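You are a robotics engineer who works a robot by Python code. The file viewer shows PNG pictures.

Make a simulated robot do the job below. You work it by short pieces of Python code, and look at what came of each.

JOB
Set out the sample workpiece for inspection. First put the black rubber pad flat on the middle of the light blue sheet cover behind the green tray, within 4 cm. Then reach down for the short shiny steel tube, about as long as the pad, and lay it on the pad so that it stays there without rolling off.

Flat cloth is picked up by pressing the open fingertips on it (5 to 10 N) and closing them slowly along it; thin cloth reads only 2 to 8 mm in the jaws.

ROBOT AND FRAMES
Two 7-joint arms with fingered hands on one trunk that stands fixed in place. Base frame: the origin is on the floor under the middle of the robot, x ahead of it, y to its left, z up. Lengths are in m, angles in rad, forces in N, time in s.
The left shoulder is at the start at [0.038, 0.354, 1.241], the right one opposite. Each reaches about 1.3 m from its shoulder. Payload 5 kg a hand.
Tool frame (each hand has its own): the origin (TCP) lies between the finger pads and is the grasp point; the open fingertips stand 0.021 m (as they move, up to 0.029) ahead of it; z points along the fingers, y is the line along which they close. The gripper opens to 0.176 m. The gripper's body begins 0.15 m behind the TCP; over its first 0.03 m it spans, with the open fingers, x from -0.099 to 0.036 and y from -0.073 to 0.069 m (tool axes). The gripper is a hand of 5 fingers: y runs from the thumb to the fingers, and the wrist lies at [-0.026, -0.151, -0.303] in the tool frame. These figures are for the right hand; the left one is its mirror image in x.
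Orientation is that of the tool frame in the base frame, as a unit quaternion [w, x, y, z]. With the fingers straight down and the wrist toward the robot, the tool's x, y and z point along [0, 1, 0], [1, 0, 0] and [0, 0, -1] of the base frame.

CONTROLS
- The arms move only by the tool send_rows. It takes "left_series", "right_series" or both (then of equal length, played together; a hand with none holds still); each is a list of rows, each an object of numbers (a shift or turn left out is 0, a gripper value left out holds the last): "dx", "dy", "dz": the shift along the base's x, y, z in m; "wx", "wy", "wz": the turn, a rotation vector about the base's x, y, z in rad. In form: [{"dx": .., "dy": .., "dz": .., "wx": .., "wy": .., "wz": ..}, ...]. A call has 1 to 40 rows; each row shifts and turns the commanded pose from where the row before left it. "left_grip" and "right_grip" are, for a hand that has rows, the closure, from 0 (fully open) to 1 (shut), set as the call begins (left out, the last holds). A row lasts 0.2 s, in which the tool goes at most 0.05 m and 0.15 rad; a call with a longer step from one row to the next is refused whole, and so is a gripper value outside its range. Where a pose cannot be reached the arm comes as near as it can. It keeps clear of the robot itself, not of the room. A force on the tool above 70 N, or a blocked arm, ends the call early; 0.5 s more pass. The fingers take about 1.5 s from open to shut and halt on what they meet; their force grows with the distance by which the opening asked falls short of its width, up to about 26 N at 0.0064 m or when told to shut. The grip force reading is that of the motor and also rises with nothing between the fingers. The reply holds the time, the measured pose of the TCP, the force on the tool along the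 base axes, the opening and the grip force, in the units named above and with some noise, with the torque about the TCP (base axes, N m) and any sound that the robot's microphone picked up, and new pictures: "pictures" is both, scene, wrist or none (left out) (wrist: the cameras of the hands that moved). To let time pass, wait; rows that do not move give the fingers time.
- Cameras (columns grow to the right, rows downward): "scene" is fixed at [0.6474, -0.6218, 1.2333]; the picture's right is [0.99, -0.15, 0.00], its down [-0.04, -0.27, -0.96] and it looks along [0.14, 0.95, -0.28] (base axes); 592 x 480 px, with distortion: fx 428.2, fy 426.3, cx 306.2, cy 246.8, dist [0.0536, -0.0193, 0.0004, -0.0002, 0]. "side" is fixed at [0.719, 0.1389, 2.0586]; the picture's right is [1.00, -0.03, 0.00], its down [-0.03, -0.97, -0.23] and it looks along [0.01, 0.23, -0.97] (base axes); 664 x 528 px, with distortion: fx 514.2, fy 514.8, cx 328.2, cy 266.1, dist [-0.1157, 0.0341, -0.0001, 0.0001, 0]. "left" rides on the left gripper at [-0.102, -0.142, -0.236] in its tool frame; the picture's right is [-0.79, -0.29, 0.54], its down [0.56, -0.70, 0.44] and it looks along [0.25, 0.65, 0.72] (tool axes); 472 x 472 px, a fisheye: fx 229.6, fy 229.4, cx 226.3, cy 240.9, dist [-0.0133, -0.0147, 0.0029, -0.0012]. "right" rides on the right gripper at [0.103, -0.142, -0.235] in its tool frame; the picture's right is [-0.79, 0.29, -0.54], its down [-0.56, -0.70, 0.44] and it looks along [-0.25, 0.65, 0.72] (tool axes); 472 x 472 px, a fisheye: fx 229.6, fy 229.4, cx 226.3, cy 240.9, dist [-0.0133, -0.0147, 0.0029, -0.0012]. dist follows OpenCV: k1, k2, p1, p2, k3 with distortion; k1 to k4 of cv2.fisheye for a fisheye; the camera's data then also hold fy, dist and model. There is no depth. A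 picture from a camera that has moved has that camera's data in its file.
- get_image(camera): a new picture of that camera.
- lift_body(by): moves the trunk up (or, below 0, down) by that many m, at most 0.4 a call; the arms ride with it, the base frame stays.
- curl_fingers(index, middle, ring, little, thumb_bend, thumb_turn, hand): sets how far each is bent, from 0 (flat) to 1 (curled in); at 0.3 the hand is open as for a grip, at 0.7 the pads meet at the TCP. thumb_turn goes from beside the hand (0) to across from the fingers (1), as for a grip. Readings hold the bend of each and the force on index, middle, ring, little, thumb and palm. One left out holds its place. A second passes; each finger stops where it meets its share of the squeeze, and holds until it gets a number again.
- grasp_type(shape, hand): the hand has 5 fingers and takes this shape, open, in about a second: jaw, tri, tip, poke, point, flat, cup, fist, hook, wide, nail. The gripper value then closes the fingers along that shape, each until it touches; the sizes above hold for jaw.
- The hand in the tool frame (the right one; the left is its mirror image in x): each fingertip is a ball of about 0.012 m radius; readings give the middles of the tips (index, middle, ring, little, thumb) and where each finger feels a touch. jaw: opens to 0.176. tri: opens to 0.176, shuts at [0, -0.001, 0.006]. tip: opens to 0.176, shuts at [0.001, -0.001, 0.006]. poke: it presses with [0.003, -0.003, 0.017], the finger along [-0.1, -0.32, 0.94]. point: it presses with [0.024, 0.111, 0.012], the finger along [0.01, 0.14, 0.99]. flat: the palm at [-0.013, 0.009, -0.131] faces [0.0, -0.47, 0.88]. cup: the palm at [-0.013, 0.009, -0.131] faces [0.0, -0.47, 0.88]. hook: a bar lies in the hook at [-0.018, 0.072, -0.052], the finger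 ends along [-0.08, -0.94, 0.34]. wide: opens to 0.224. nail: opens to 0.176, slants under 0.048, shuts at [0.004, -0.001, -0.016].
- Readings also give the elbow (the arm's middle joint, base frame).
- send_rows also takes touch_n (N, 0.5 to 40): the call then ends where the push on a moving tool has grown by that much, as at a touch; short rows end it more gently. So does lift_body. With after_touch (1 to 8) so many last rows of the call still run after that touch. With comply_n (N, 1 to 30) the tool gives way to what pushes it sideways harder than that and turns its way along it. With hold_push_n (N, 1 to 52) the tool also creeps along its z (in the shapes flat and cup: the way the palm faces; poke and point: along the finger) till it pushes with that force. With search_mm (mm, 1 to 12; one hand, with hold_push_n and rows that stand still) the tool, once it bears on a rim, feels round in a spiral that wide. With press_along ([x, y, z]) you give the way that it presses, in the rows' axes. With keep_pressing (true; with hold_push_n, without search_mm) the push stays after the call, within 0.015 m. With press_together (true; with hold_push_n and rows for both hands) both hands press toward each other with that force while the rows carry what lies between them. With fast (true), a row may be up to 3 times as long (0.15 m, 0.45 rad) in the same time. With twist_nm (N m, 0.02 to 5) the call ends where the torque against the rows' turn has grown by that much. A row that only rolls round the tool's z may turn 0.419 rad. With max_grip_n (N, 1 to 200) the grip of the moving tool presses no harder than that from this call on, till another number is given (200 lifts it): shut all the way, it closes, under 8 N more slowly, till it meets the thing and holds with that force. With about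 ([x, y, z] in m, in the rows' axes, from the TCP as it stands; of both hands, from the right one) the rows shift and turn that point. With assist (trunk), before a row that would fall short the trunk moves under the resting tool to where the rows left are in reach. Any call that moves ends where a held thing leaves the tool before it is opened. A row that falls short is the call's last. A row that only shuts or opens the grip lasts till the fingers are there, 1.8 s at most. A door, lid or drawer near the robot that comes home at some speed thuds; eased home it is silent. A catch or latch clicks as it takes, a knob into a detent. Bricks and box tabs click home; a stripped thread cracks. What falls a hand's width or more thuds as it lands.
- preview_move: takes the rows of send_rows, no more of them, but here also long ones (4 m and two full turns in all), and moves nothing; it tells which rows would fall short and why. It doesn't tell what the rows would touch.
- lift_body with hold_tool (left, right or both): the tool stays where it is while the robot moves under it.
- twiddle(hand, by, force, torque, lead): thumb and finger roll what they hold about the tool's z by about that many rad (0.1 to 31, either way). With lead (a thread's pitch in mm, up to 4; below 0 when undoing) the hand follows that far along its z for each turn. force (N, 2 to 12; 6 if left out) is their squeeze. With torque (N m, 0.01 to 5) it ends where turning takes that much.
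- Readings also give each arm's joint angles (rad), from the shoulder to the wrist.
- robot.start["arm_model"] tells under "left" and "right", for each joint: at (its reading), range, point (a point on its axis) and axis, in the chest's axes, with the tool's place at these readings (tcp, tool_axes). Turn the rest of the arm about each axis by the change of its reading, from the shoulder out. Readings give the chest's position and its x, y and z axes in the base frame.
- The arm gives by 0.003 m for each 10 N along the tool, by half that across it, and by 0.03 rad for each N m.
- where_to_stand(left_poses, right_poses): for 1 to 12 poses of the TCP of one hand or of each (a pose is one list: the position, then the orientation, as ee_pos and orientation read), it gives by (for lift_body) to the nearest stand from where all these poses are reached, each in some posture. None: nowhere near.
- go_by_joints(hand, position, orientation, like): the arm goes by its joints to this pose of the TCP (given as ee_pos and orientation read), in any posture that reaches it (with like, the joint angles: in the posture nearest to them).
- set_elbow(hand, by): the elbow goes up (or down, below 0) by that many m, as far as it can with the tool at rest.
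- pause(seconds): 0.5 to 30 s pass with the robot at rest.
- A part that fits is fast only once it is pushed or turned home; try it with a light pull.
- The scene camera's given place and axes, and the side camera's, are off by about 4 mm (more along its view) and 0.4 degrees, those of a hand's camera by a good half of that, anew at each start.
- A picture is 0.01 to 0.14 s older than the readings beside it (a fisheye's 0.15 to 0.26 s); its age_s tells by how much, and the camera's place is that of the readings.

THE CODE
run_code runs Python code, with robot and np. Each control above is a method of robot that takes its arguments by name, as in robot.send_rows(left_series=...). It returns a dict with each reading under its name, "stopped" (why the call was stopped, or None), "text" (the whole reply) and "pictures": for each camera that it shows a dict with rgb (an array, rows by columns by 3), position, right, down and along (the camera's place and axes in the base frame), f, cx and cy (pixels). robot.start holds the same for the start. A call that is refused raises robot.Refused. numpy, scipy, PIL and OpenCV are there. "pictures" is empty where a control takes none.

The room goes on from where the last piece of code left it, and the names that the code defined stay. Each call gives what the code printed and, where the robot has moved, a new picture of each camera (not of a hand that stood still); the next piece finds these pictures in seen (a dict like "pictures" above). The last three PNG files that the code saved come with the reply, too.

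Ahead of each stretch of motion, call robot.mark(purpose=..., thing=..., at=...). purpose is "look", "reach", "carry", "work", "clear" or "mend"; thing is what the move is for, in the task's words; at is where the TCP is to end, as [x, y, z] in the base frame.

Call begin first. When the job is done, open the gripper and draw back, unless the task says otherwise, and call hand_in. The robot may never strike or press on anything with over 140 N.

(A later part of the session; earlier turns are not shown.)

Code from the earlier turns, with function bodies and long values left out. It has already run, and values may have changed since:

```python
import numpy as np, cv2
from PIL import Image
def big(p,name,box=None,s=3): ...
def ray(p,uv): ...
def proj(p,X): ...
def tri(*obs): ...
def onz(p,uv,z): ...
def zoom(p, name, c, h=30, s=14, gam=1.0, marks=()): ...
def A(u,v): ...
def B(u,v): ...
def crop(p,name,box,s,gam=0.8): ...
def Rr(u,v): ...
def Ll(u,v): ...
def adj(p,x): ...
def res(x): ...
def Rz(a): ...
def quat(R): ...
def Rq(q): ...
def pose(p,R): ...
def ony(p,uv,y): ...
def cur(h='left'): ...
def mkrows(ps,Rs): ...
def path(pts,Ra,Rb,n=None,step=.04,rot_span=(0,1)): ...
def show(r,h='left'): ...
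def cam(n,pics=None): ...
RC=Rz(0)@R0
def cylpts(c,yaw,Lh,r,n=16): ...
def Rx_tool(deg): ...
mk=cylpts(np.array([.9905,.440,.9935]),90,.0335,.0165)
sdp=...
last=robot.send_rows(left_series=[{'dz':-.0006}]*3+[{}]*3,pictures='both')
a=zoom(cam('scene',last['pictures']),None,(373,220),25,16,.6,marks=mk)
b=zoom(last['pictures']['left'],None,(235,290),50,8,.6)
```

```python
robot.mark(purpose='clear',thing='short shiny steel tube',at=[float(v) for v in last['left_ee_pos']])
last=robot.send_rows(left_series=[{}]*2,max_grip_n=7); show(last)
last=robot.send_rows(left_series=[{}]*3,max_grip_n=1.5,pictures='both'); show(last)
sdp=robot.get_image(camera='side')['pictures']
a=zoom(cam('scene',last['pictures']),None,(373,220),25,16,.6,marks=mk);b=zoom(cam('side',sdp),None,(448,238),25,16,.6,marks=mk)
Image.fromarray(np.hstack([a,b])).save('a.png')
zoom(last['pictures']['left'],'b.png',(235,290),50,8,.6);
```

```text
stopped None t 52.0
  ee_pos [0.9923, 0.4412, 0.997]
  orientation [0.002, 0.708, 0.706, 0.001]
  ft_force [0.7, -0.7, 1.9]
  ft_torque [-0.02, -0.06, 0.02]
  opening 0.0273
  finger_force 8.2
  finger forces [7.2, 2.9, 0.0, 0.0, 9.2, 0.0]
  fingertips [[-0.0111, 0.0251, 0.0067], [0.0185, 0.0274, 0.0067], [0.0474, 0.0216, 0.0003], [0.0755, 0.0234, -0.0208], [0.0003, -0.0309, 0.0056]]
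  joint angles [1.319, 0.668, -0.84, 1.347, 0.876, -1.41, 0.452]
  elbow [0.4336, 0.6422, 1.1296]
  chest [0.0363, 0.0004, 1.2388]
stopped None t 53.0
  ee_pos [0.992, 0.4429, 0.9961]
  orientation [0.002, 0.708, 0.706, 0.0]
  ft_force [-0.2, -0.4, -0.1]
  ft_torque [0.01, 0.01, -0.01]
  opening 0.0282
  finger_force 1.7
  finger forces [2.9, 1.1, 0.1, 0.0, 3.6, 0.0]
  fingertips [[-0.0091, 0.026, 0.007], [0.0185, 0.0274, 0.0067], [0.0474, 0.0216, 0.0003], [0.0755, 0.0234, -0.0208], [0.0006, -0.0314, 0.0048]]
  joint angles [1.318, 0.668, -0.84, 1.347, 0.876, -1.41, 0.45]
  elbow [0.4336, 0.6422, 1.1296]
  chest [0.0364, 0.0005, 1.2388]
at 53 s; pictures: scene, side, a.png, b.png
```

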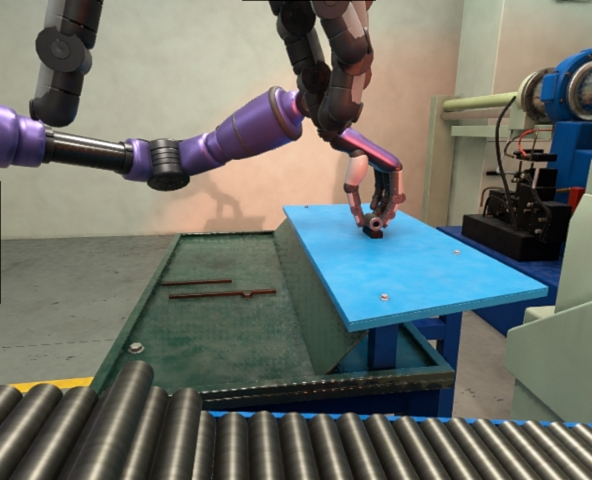

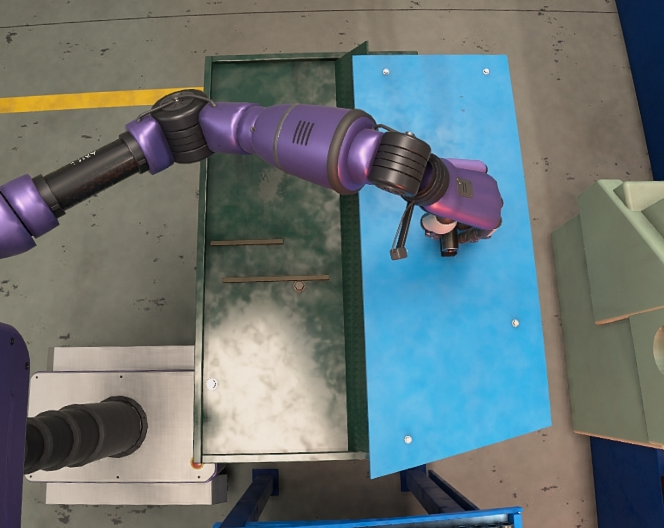

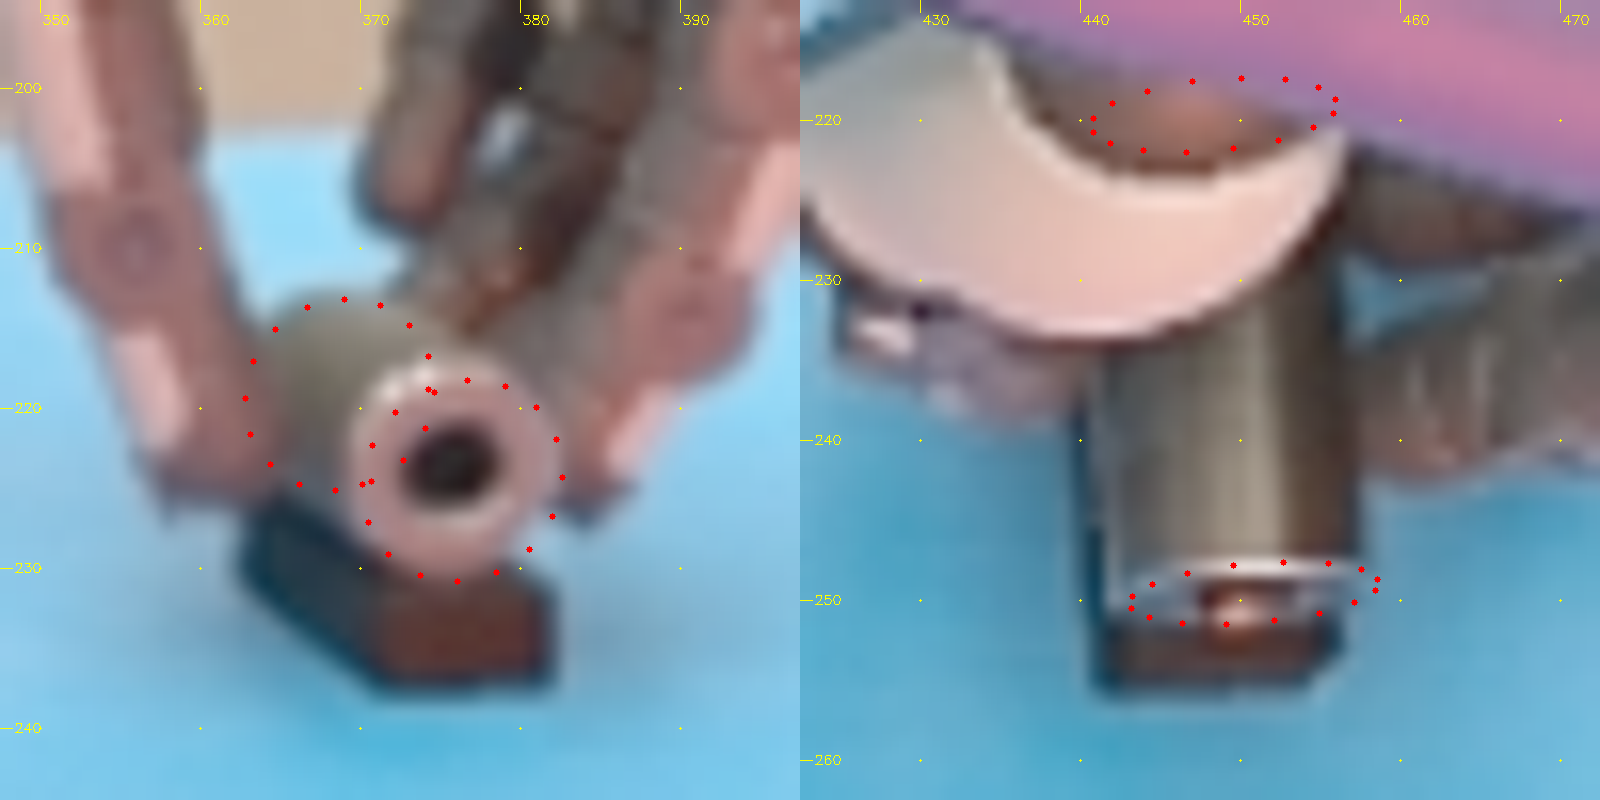

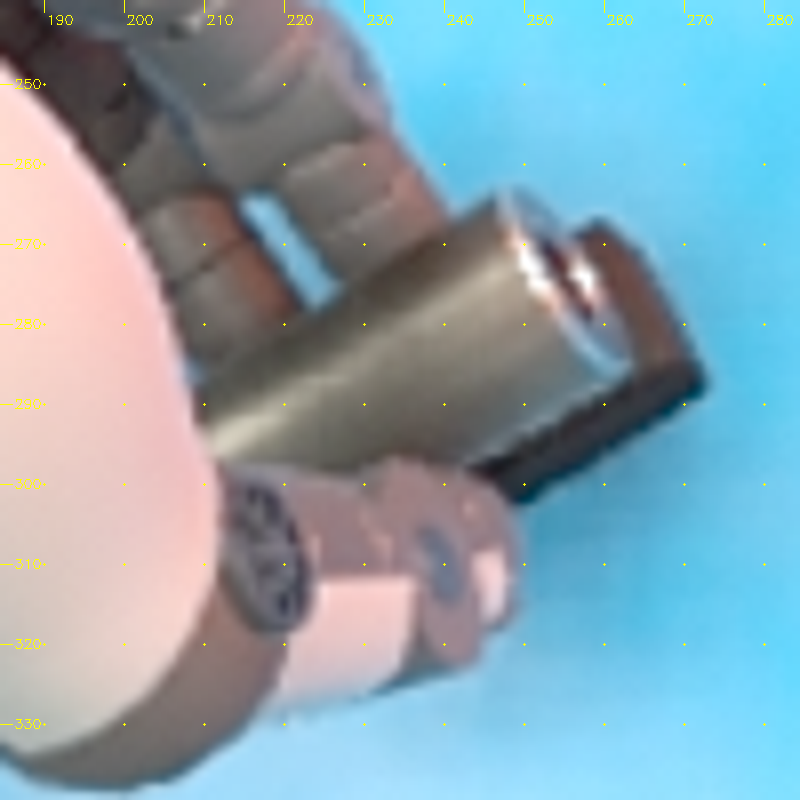

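```python
last=robot.send_rows(left_series=[{}]*3,left_grip=.775,pictures='both'); show(last)
A1=last['pictures']
last=robot.send_rows(left_series=[{}]*5,pictures='both'); show(last)
A2=last['pictures']
a=zoom(cam('scene',A1),None,(373,220),25,16,.6,marks=mk);b=zoom(cam('scene',A2),None,(373,220),25,16,.6,marks=mk)
Image.fromarray(np.hstack([a,b])).save('a.png')
a=zoom(A1['left'],None,(245,285),40,10,.6);b=zoom(A2['left'],None,(245,285),40,10,.6)
Image.fromarray(np.hstack([a,b])).save('b.png')
```

```text
stopped None t 54.4
  ee_pos [0.9927, 0.4421, 0.996]
  orientation [0.002, 0.708, 0.706, 0.0]
  ft_force [0.1, -0.4, -1.1]
  ft_torque [-0.01, -0.01, 0.0]
  opening 0.0374
  finger_force 0.1
  finger forces [0.0, 0.1, 0.0, 0.0, 0.0, 0.0]
  fingertips [[-0.0106, 0.0334, 0.0067], [0.0187, 0.032, 0.0076], [0.0479, 0.0327, 0.0004], [0.0749, 0.0362, -0.0211], [0.0004, -0.0344, 0.006]]
  joint angles [1.316, 0.668, -0.84, 1.351, 0.876, -1.408, 0.452]
  elbow [0.4334, 0.6402, 1.1319]
  chest [0.0364, 0.0005, 1.2388]
stopped None t 55.5
  ee_pos [0.9927, 0.4421, 0.996]
  orientation [0.002, 0.708, 0.706, 0.0]
  ft_force [-0.5, 0.5, -0.1]
  ft_torque [-0.04, 0.01, 0.0]
  opening 0.0374
  finger_force 0.1
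  finger forces [0.0, 0.0, 0.1, 0.0, 0.0, 0.0]
  fingertips [[-0.0097, 0.0323, 0.0065], [0.0187, 0.032, 0.0076], [0.0479, 0.0327, 0.0004], [0.0749, 0.0362, -0.0211], [0.0004, -0.0344, 0.006]]
  joint angles [1.316, 0.668, -0.84, 1.351, 0.876, -1.408, 0.452]
  elbow [0.4334, 0.6402, 1.1319]
  chest [0.0363, 0.0005, 1.2388]
at 56 s; pictures: scene, left, side, a.png, b.png
```

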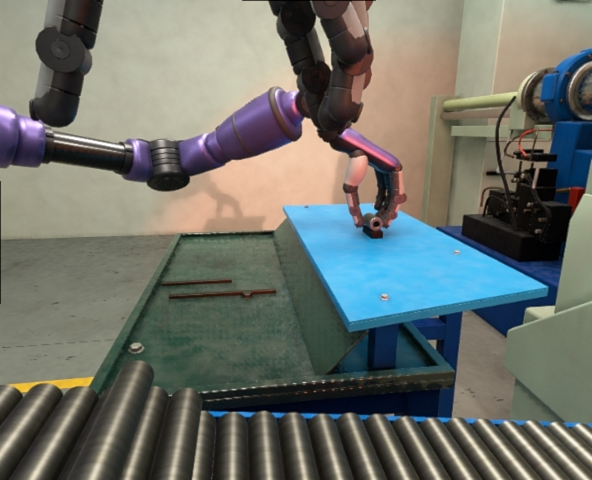

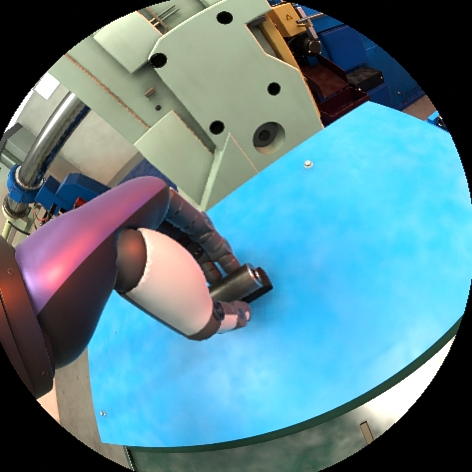

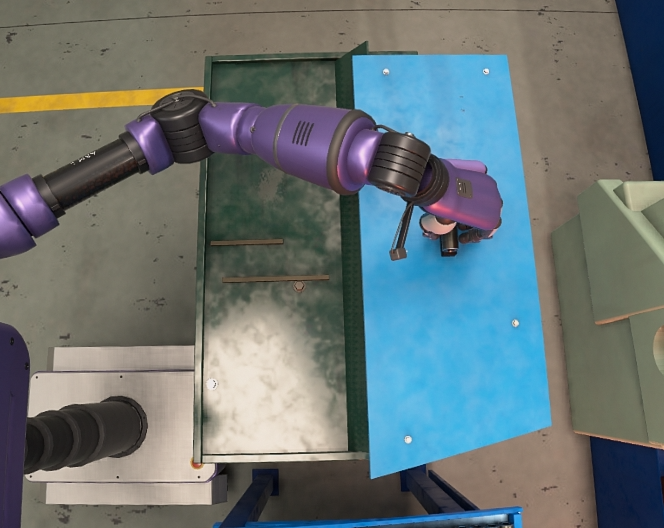

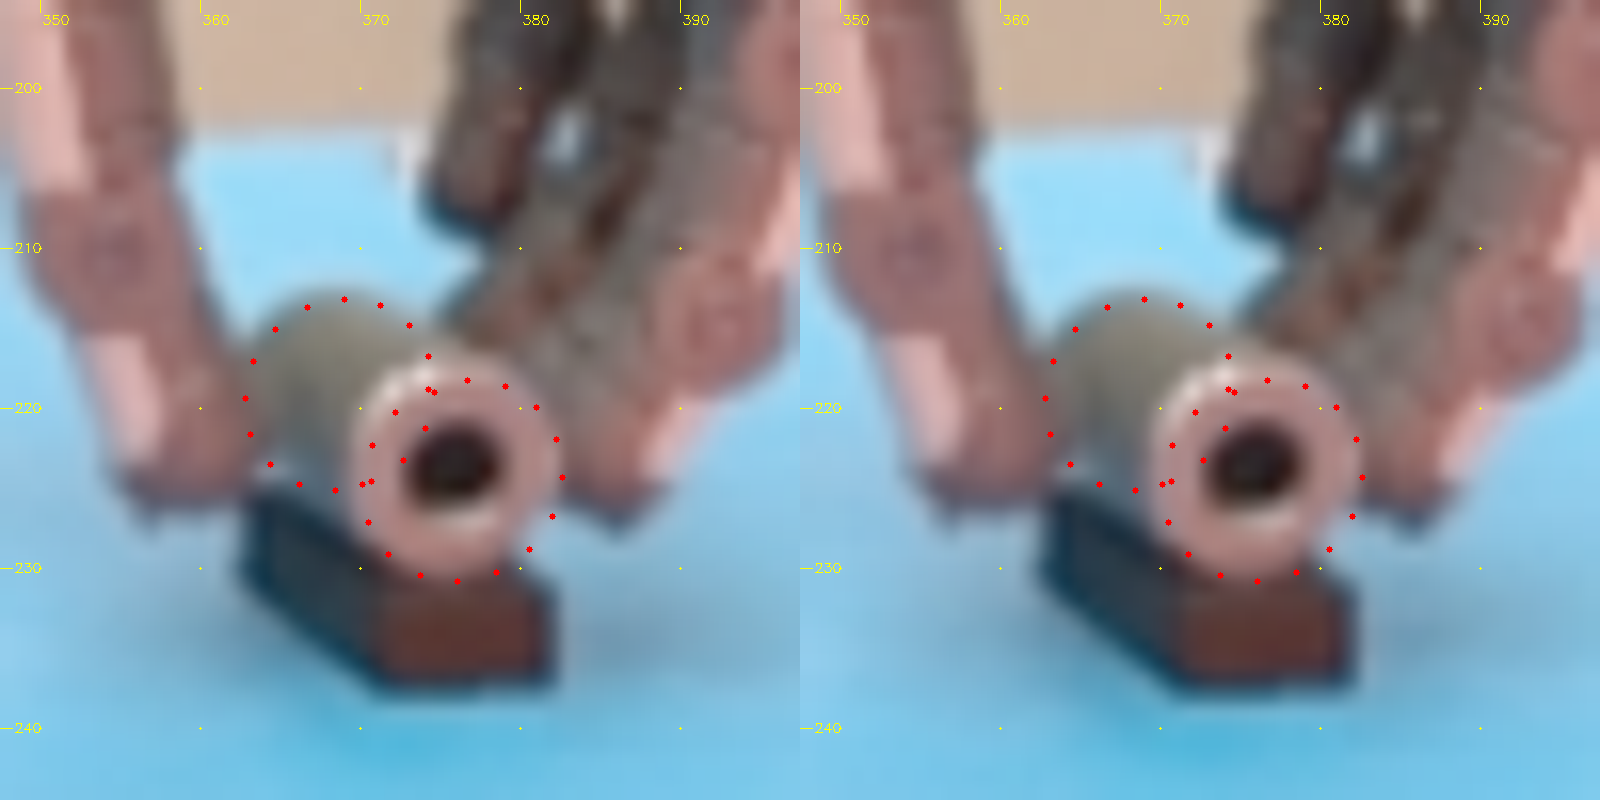

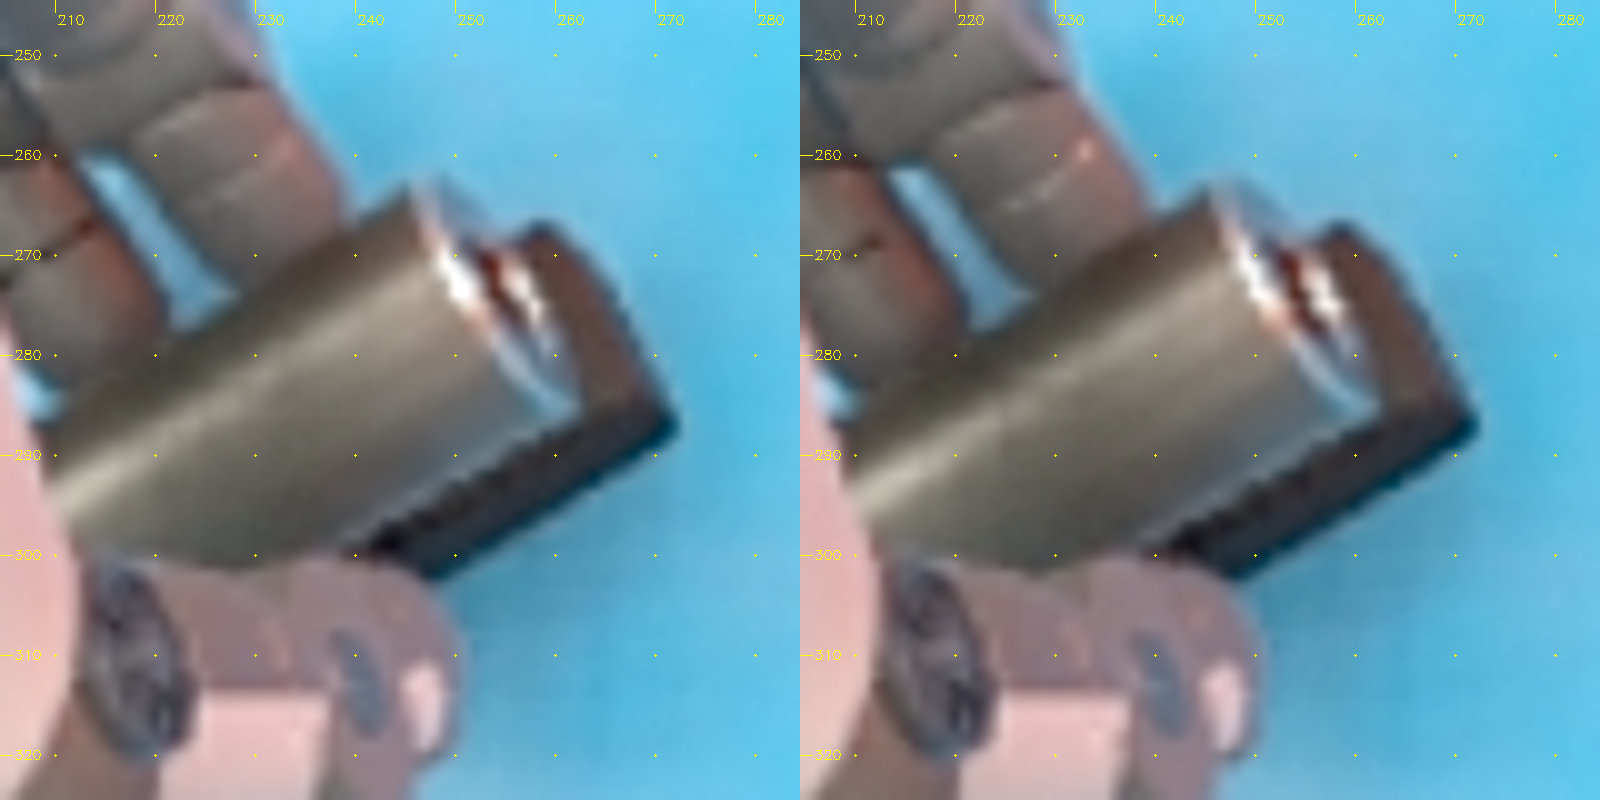

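```python
pl,Rl=cur(); print(pl,last['time_s'])
end=np.array([.70,.62,1.16])
ps,Rs=path([pl,pl+[0,0,.11],[.93,.48,1.16],end],Rl,RC,step=.04)
L=[{}]*2+mkrows(ps,Rs); pv=robot.preview_move(left_series=L)['text']; print(pv); print(ps.round(3))
if 'every row is in reach' in pv:
    robot.mark(purpose='clear',thing='short shiny steel tube',at=[float(v) for v in end])
    last=robot.send_rows(left_series=L,left_grip=0.0,max_grip_n=200); show(last)
    F1={c:robot.get_image(camera=c)['pictures'][c] for c in ('scene','side')}
    a=zoom(cam('scene',F1),None,(373,224),25,16,.6,marks=mk);b=zoom(cam('side',F1),None,(448,238),25,16,.6,marks=mk)
    Image.fromarray(np.hstack([a,b])).save('a.png')
```

```text
[0.9927 0.4421 0.996 ] 55.5
every row is in reach
left fingertips at the last pose, as now bent (base frame): [[0.731, 0.609, 1.153], [0.731, 0.638, 1.153], [0.732, 0.667, 1.16], [0.736, 0.694, 1.181], [0.665, 0.619, 1.155]]
[[0.993 0.442 0.996]
 [0.992 0.442 1.009]
 [0.99  0.444 1.035]
 [0.978 0.451 1.071]
 [0.957 0.464 1.101]
 [0.929 0.481 1.122]
 [0.898 0.5   1.136]
 [0.865 0.519 1.145]
 [0.833 0.539 1.152]
 [0.8   0.559 1.156]
 [0.766 0.58  1.158]
 [0.733 0.6   1.16 ]
 [0.711 0.613 1.16 ]
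 [0.7   0.62  1.16 ]]
stopped None t 64.0
  ee_pos [0.6996, 0.6178, 1.1615]
  orientation [0.003, 0.708, 0.706, 0.0]
  ft_force [-0.3, 0.1, 0.2]
  ft_torque [-0.02, 0.04, -0.02]
  opening 0.1692
  finger_force 0.2
  finger forces [0.0, 0.0, 0.0, 0.0, 0.0, 0.0]
  fingertips [[-0.0094, 0.0965, 0.0065], [0.0201, 0.1003, 0.0067], [0.048, 0.1007, -0.0001], [0.0751, 0.0981, -0.0325], [-0.0002, -0.1024, 0.0042]]
  joint angles [1.218, 1.272, -0.538, 1.908, 1.316, -1.623, 0.475]
  elbow [0.2024, 0.826, 1.197]
  chest [0.0366, -0.0006, 1.2376]
at 64 s; pictures: scene, left, side, a.png
```

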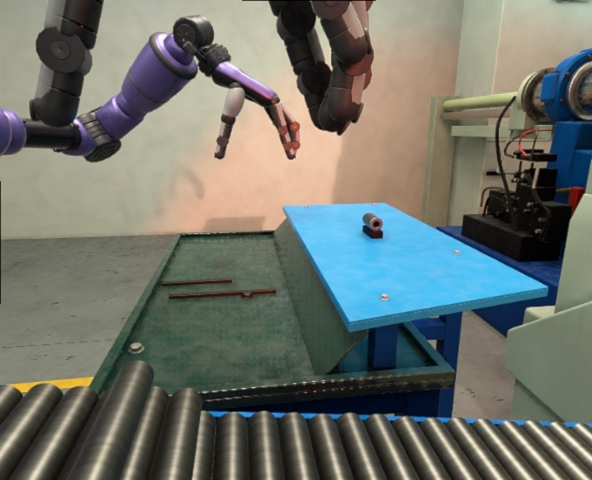

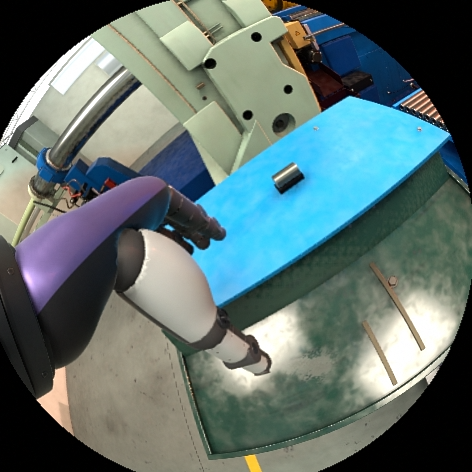

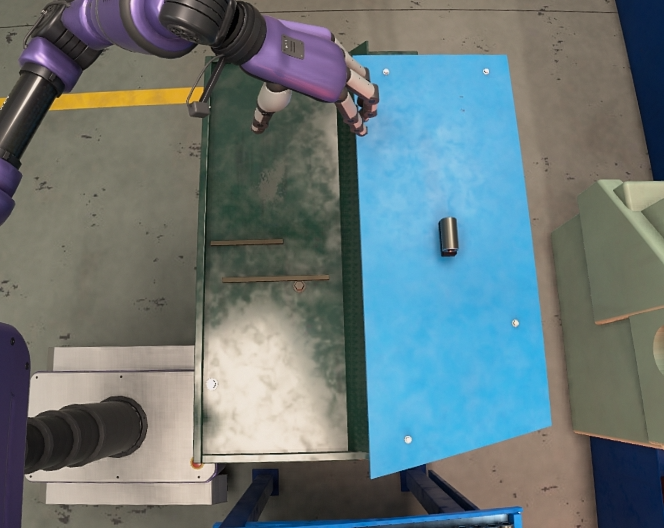

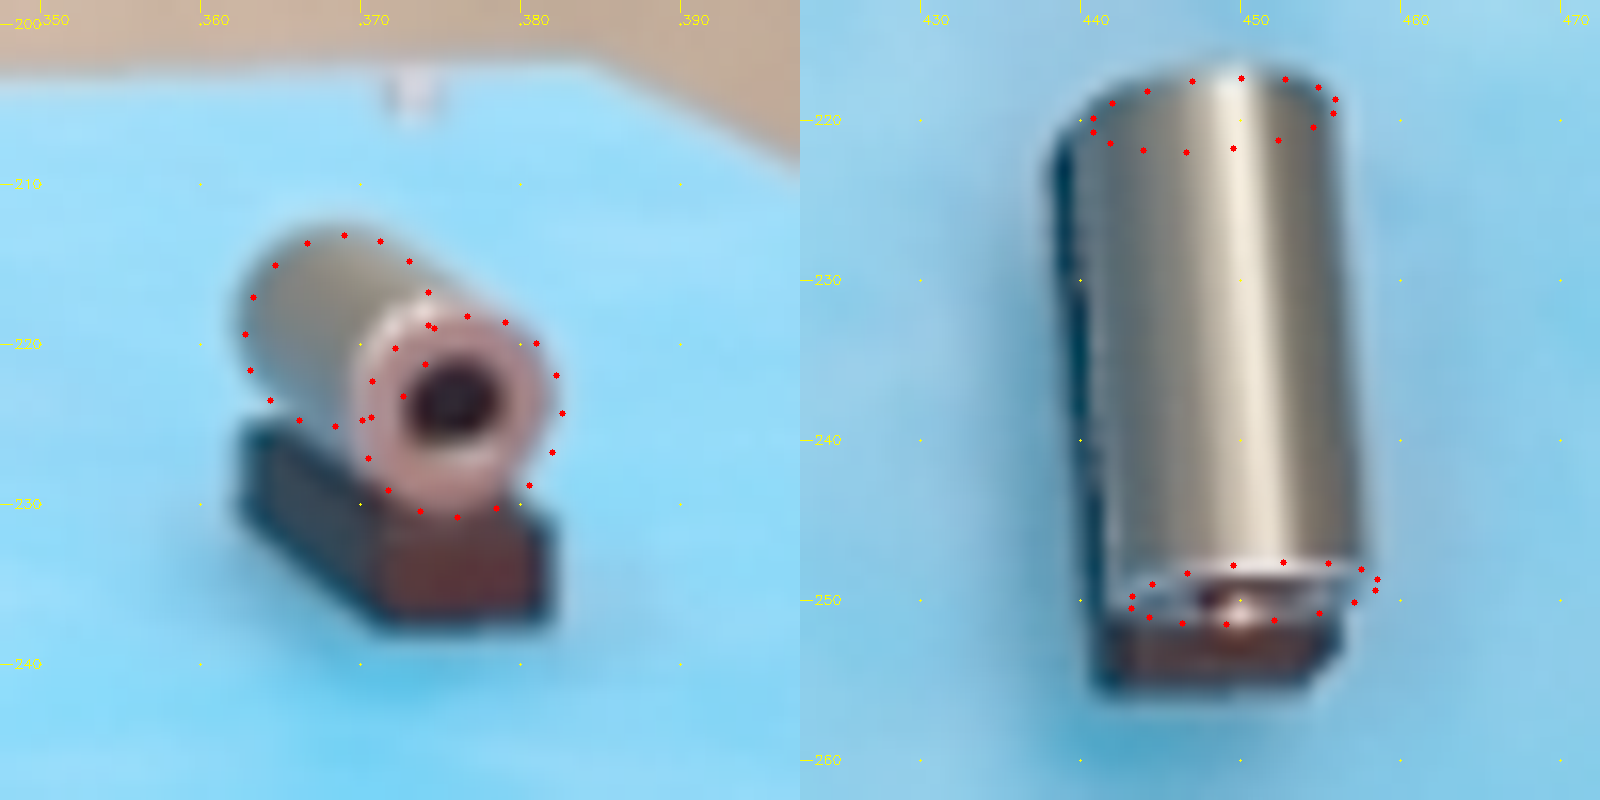

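Request:
hand_in()

```text
Handed in.
```

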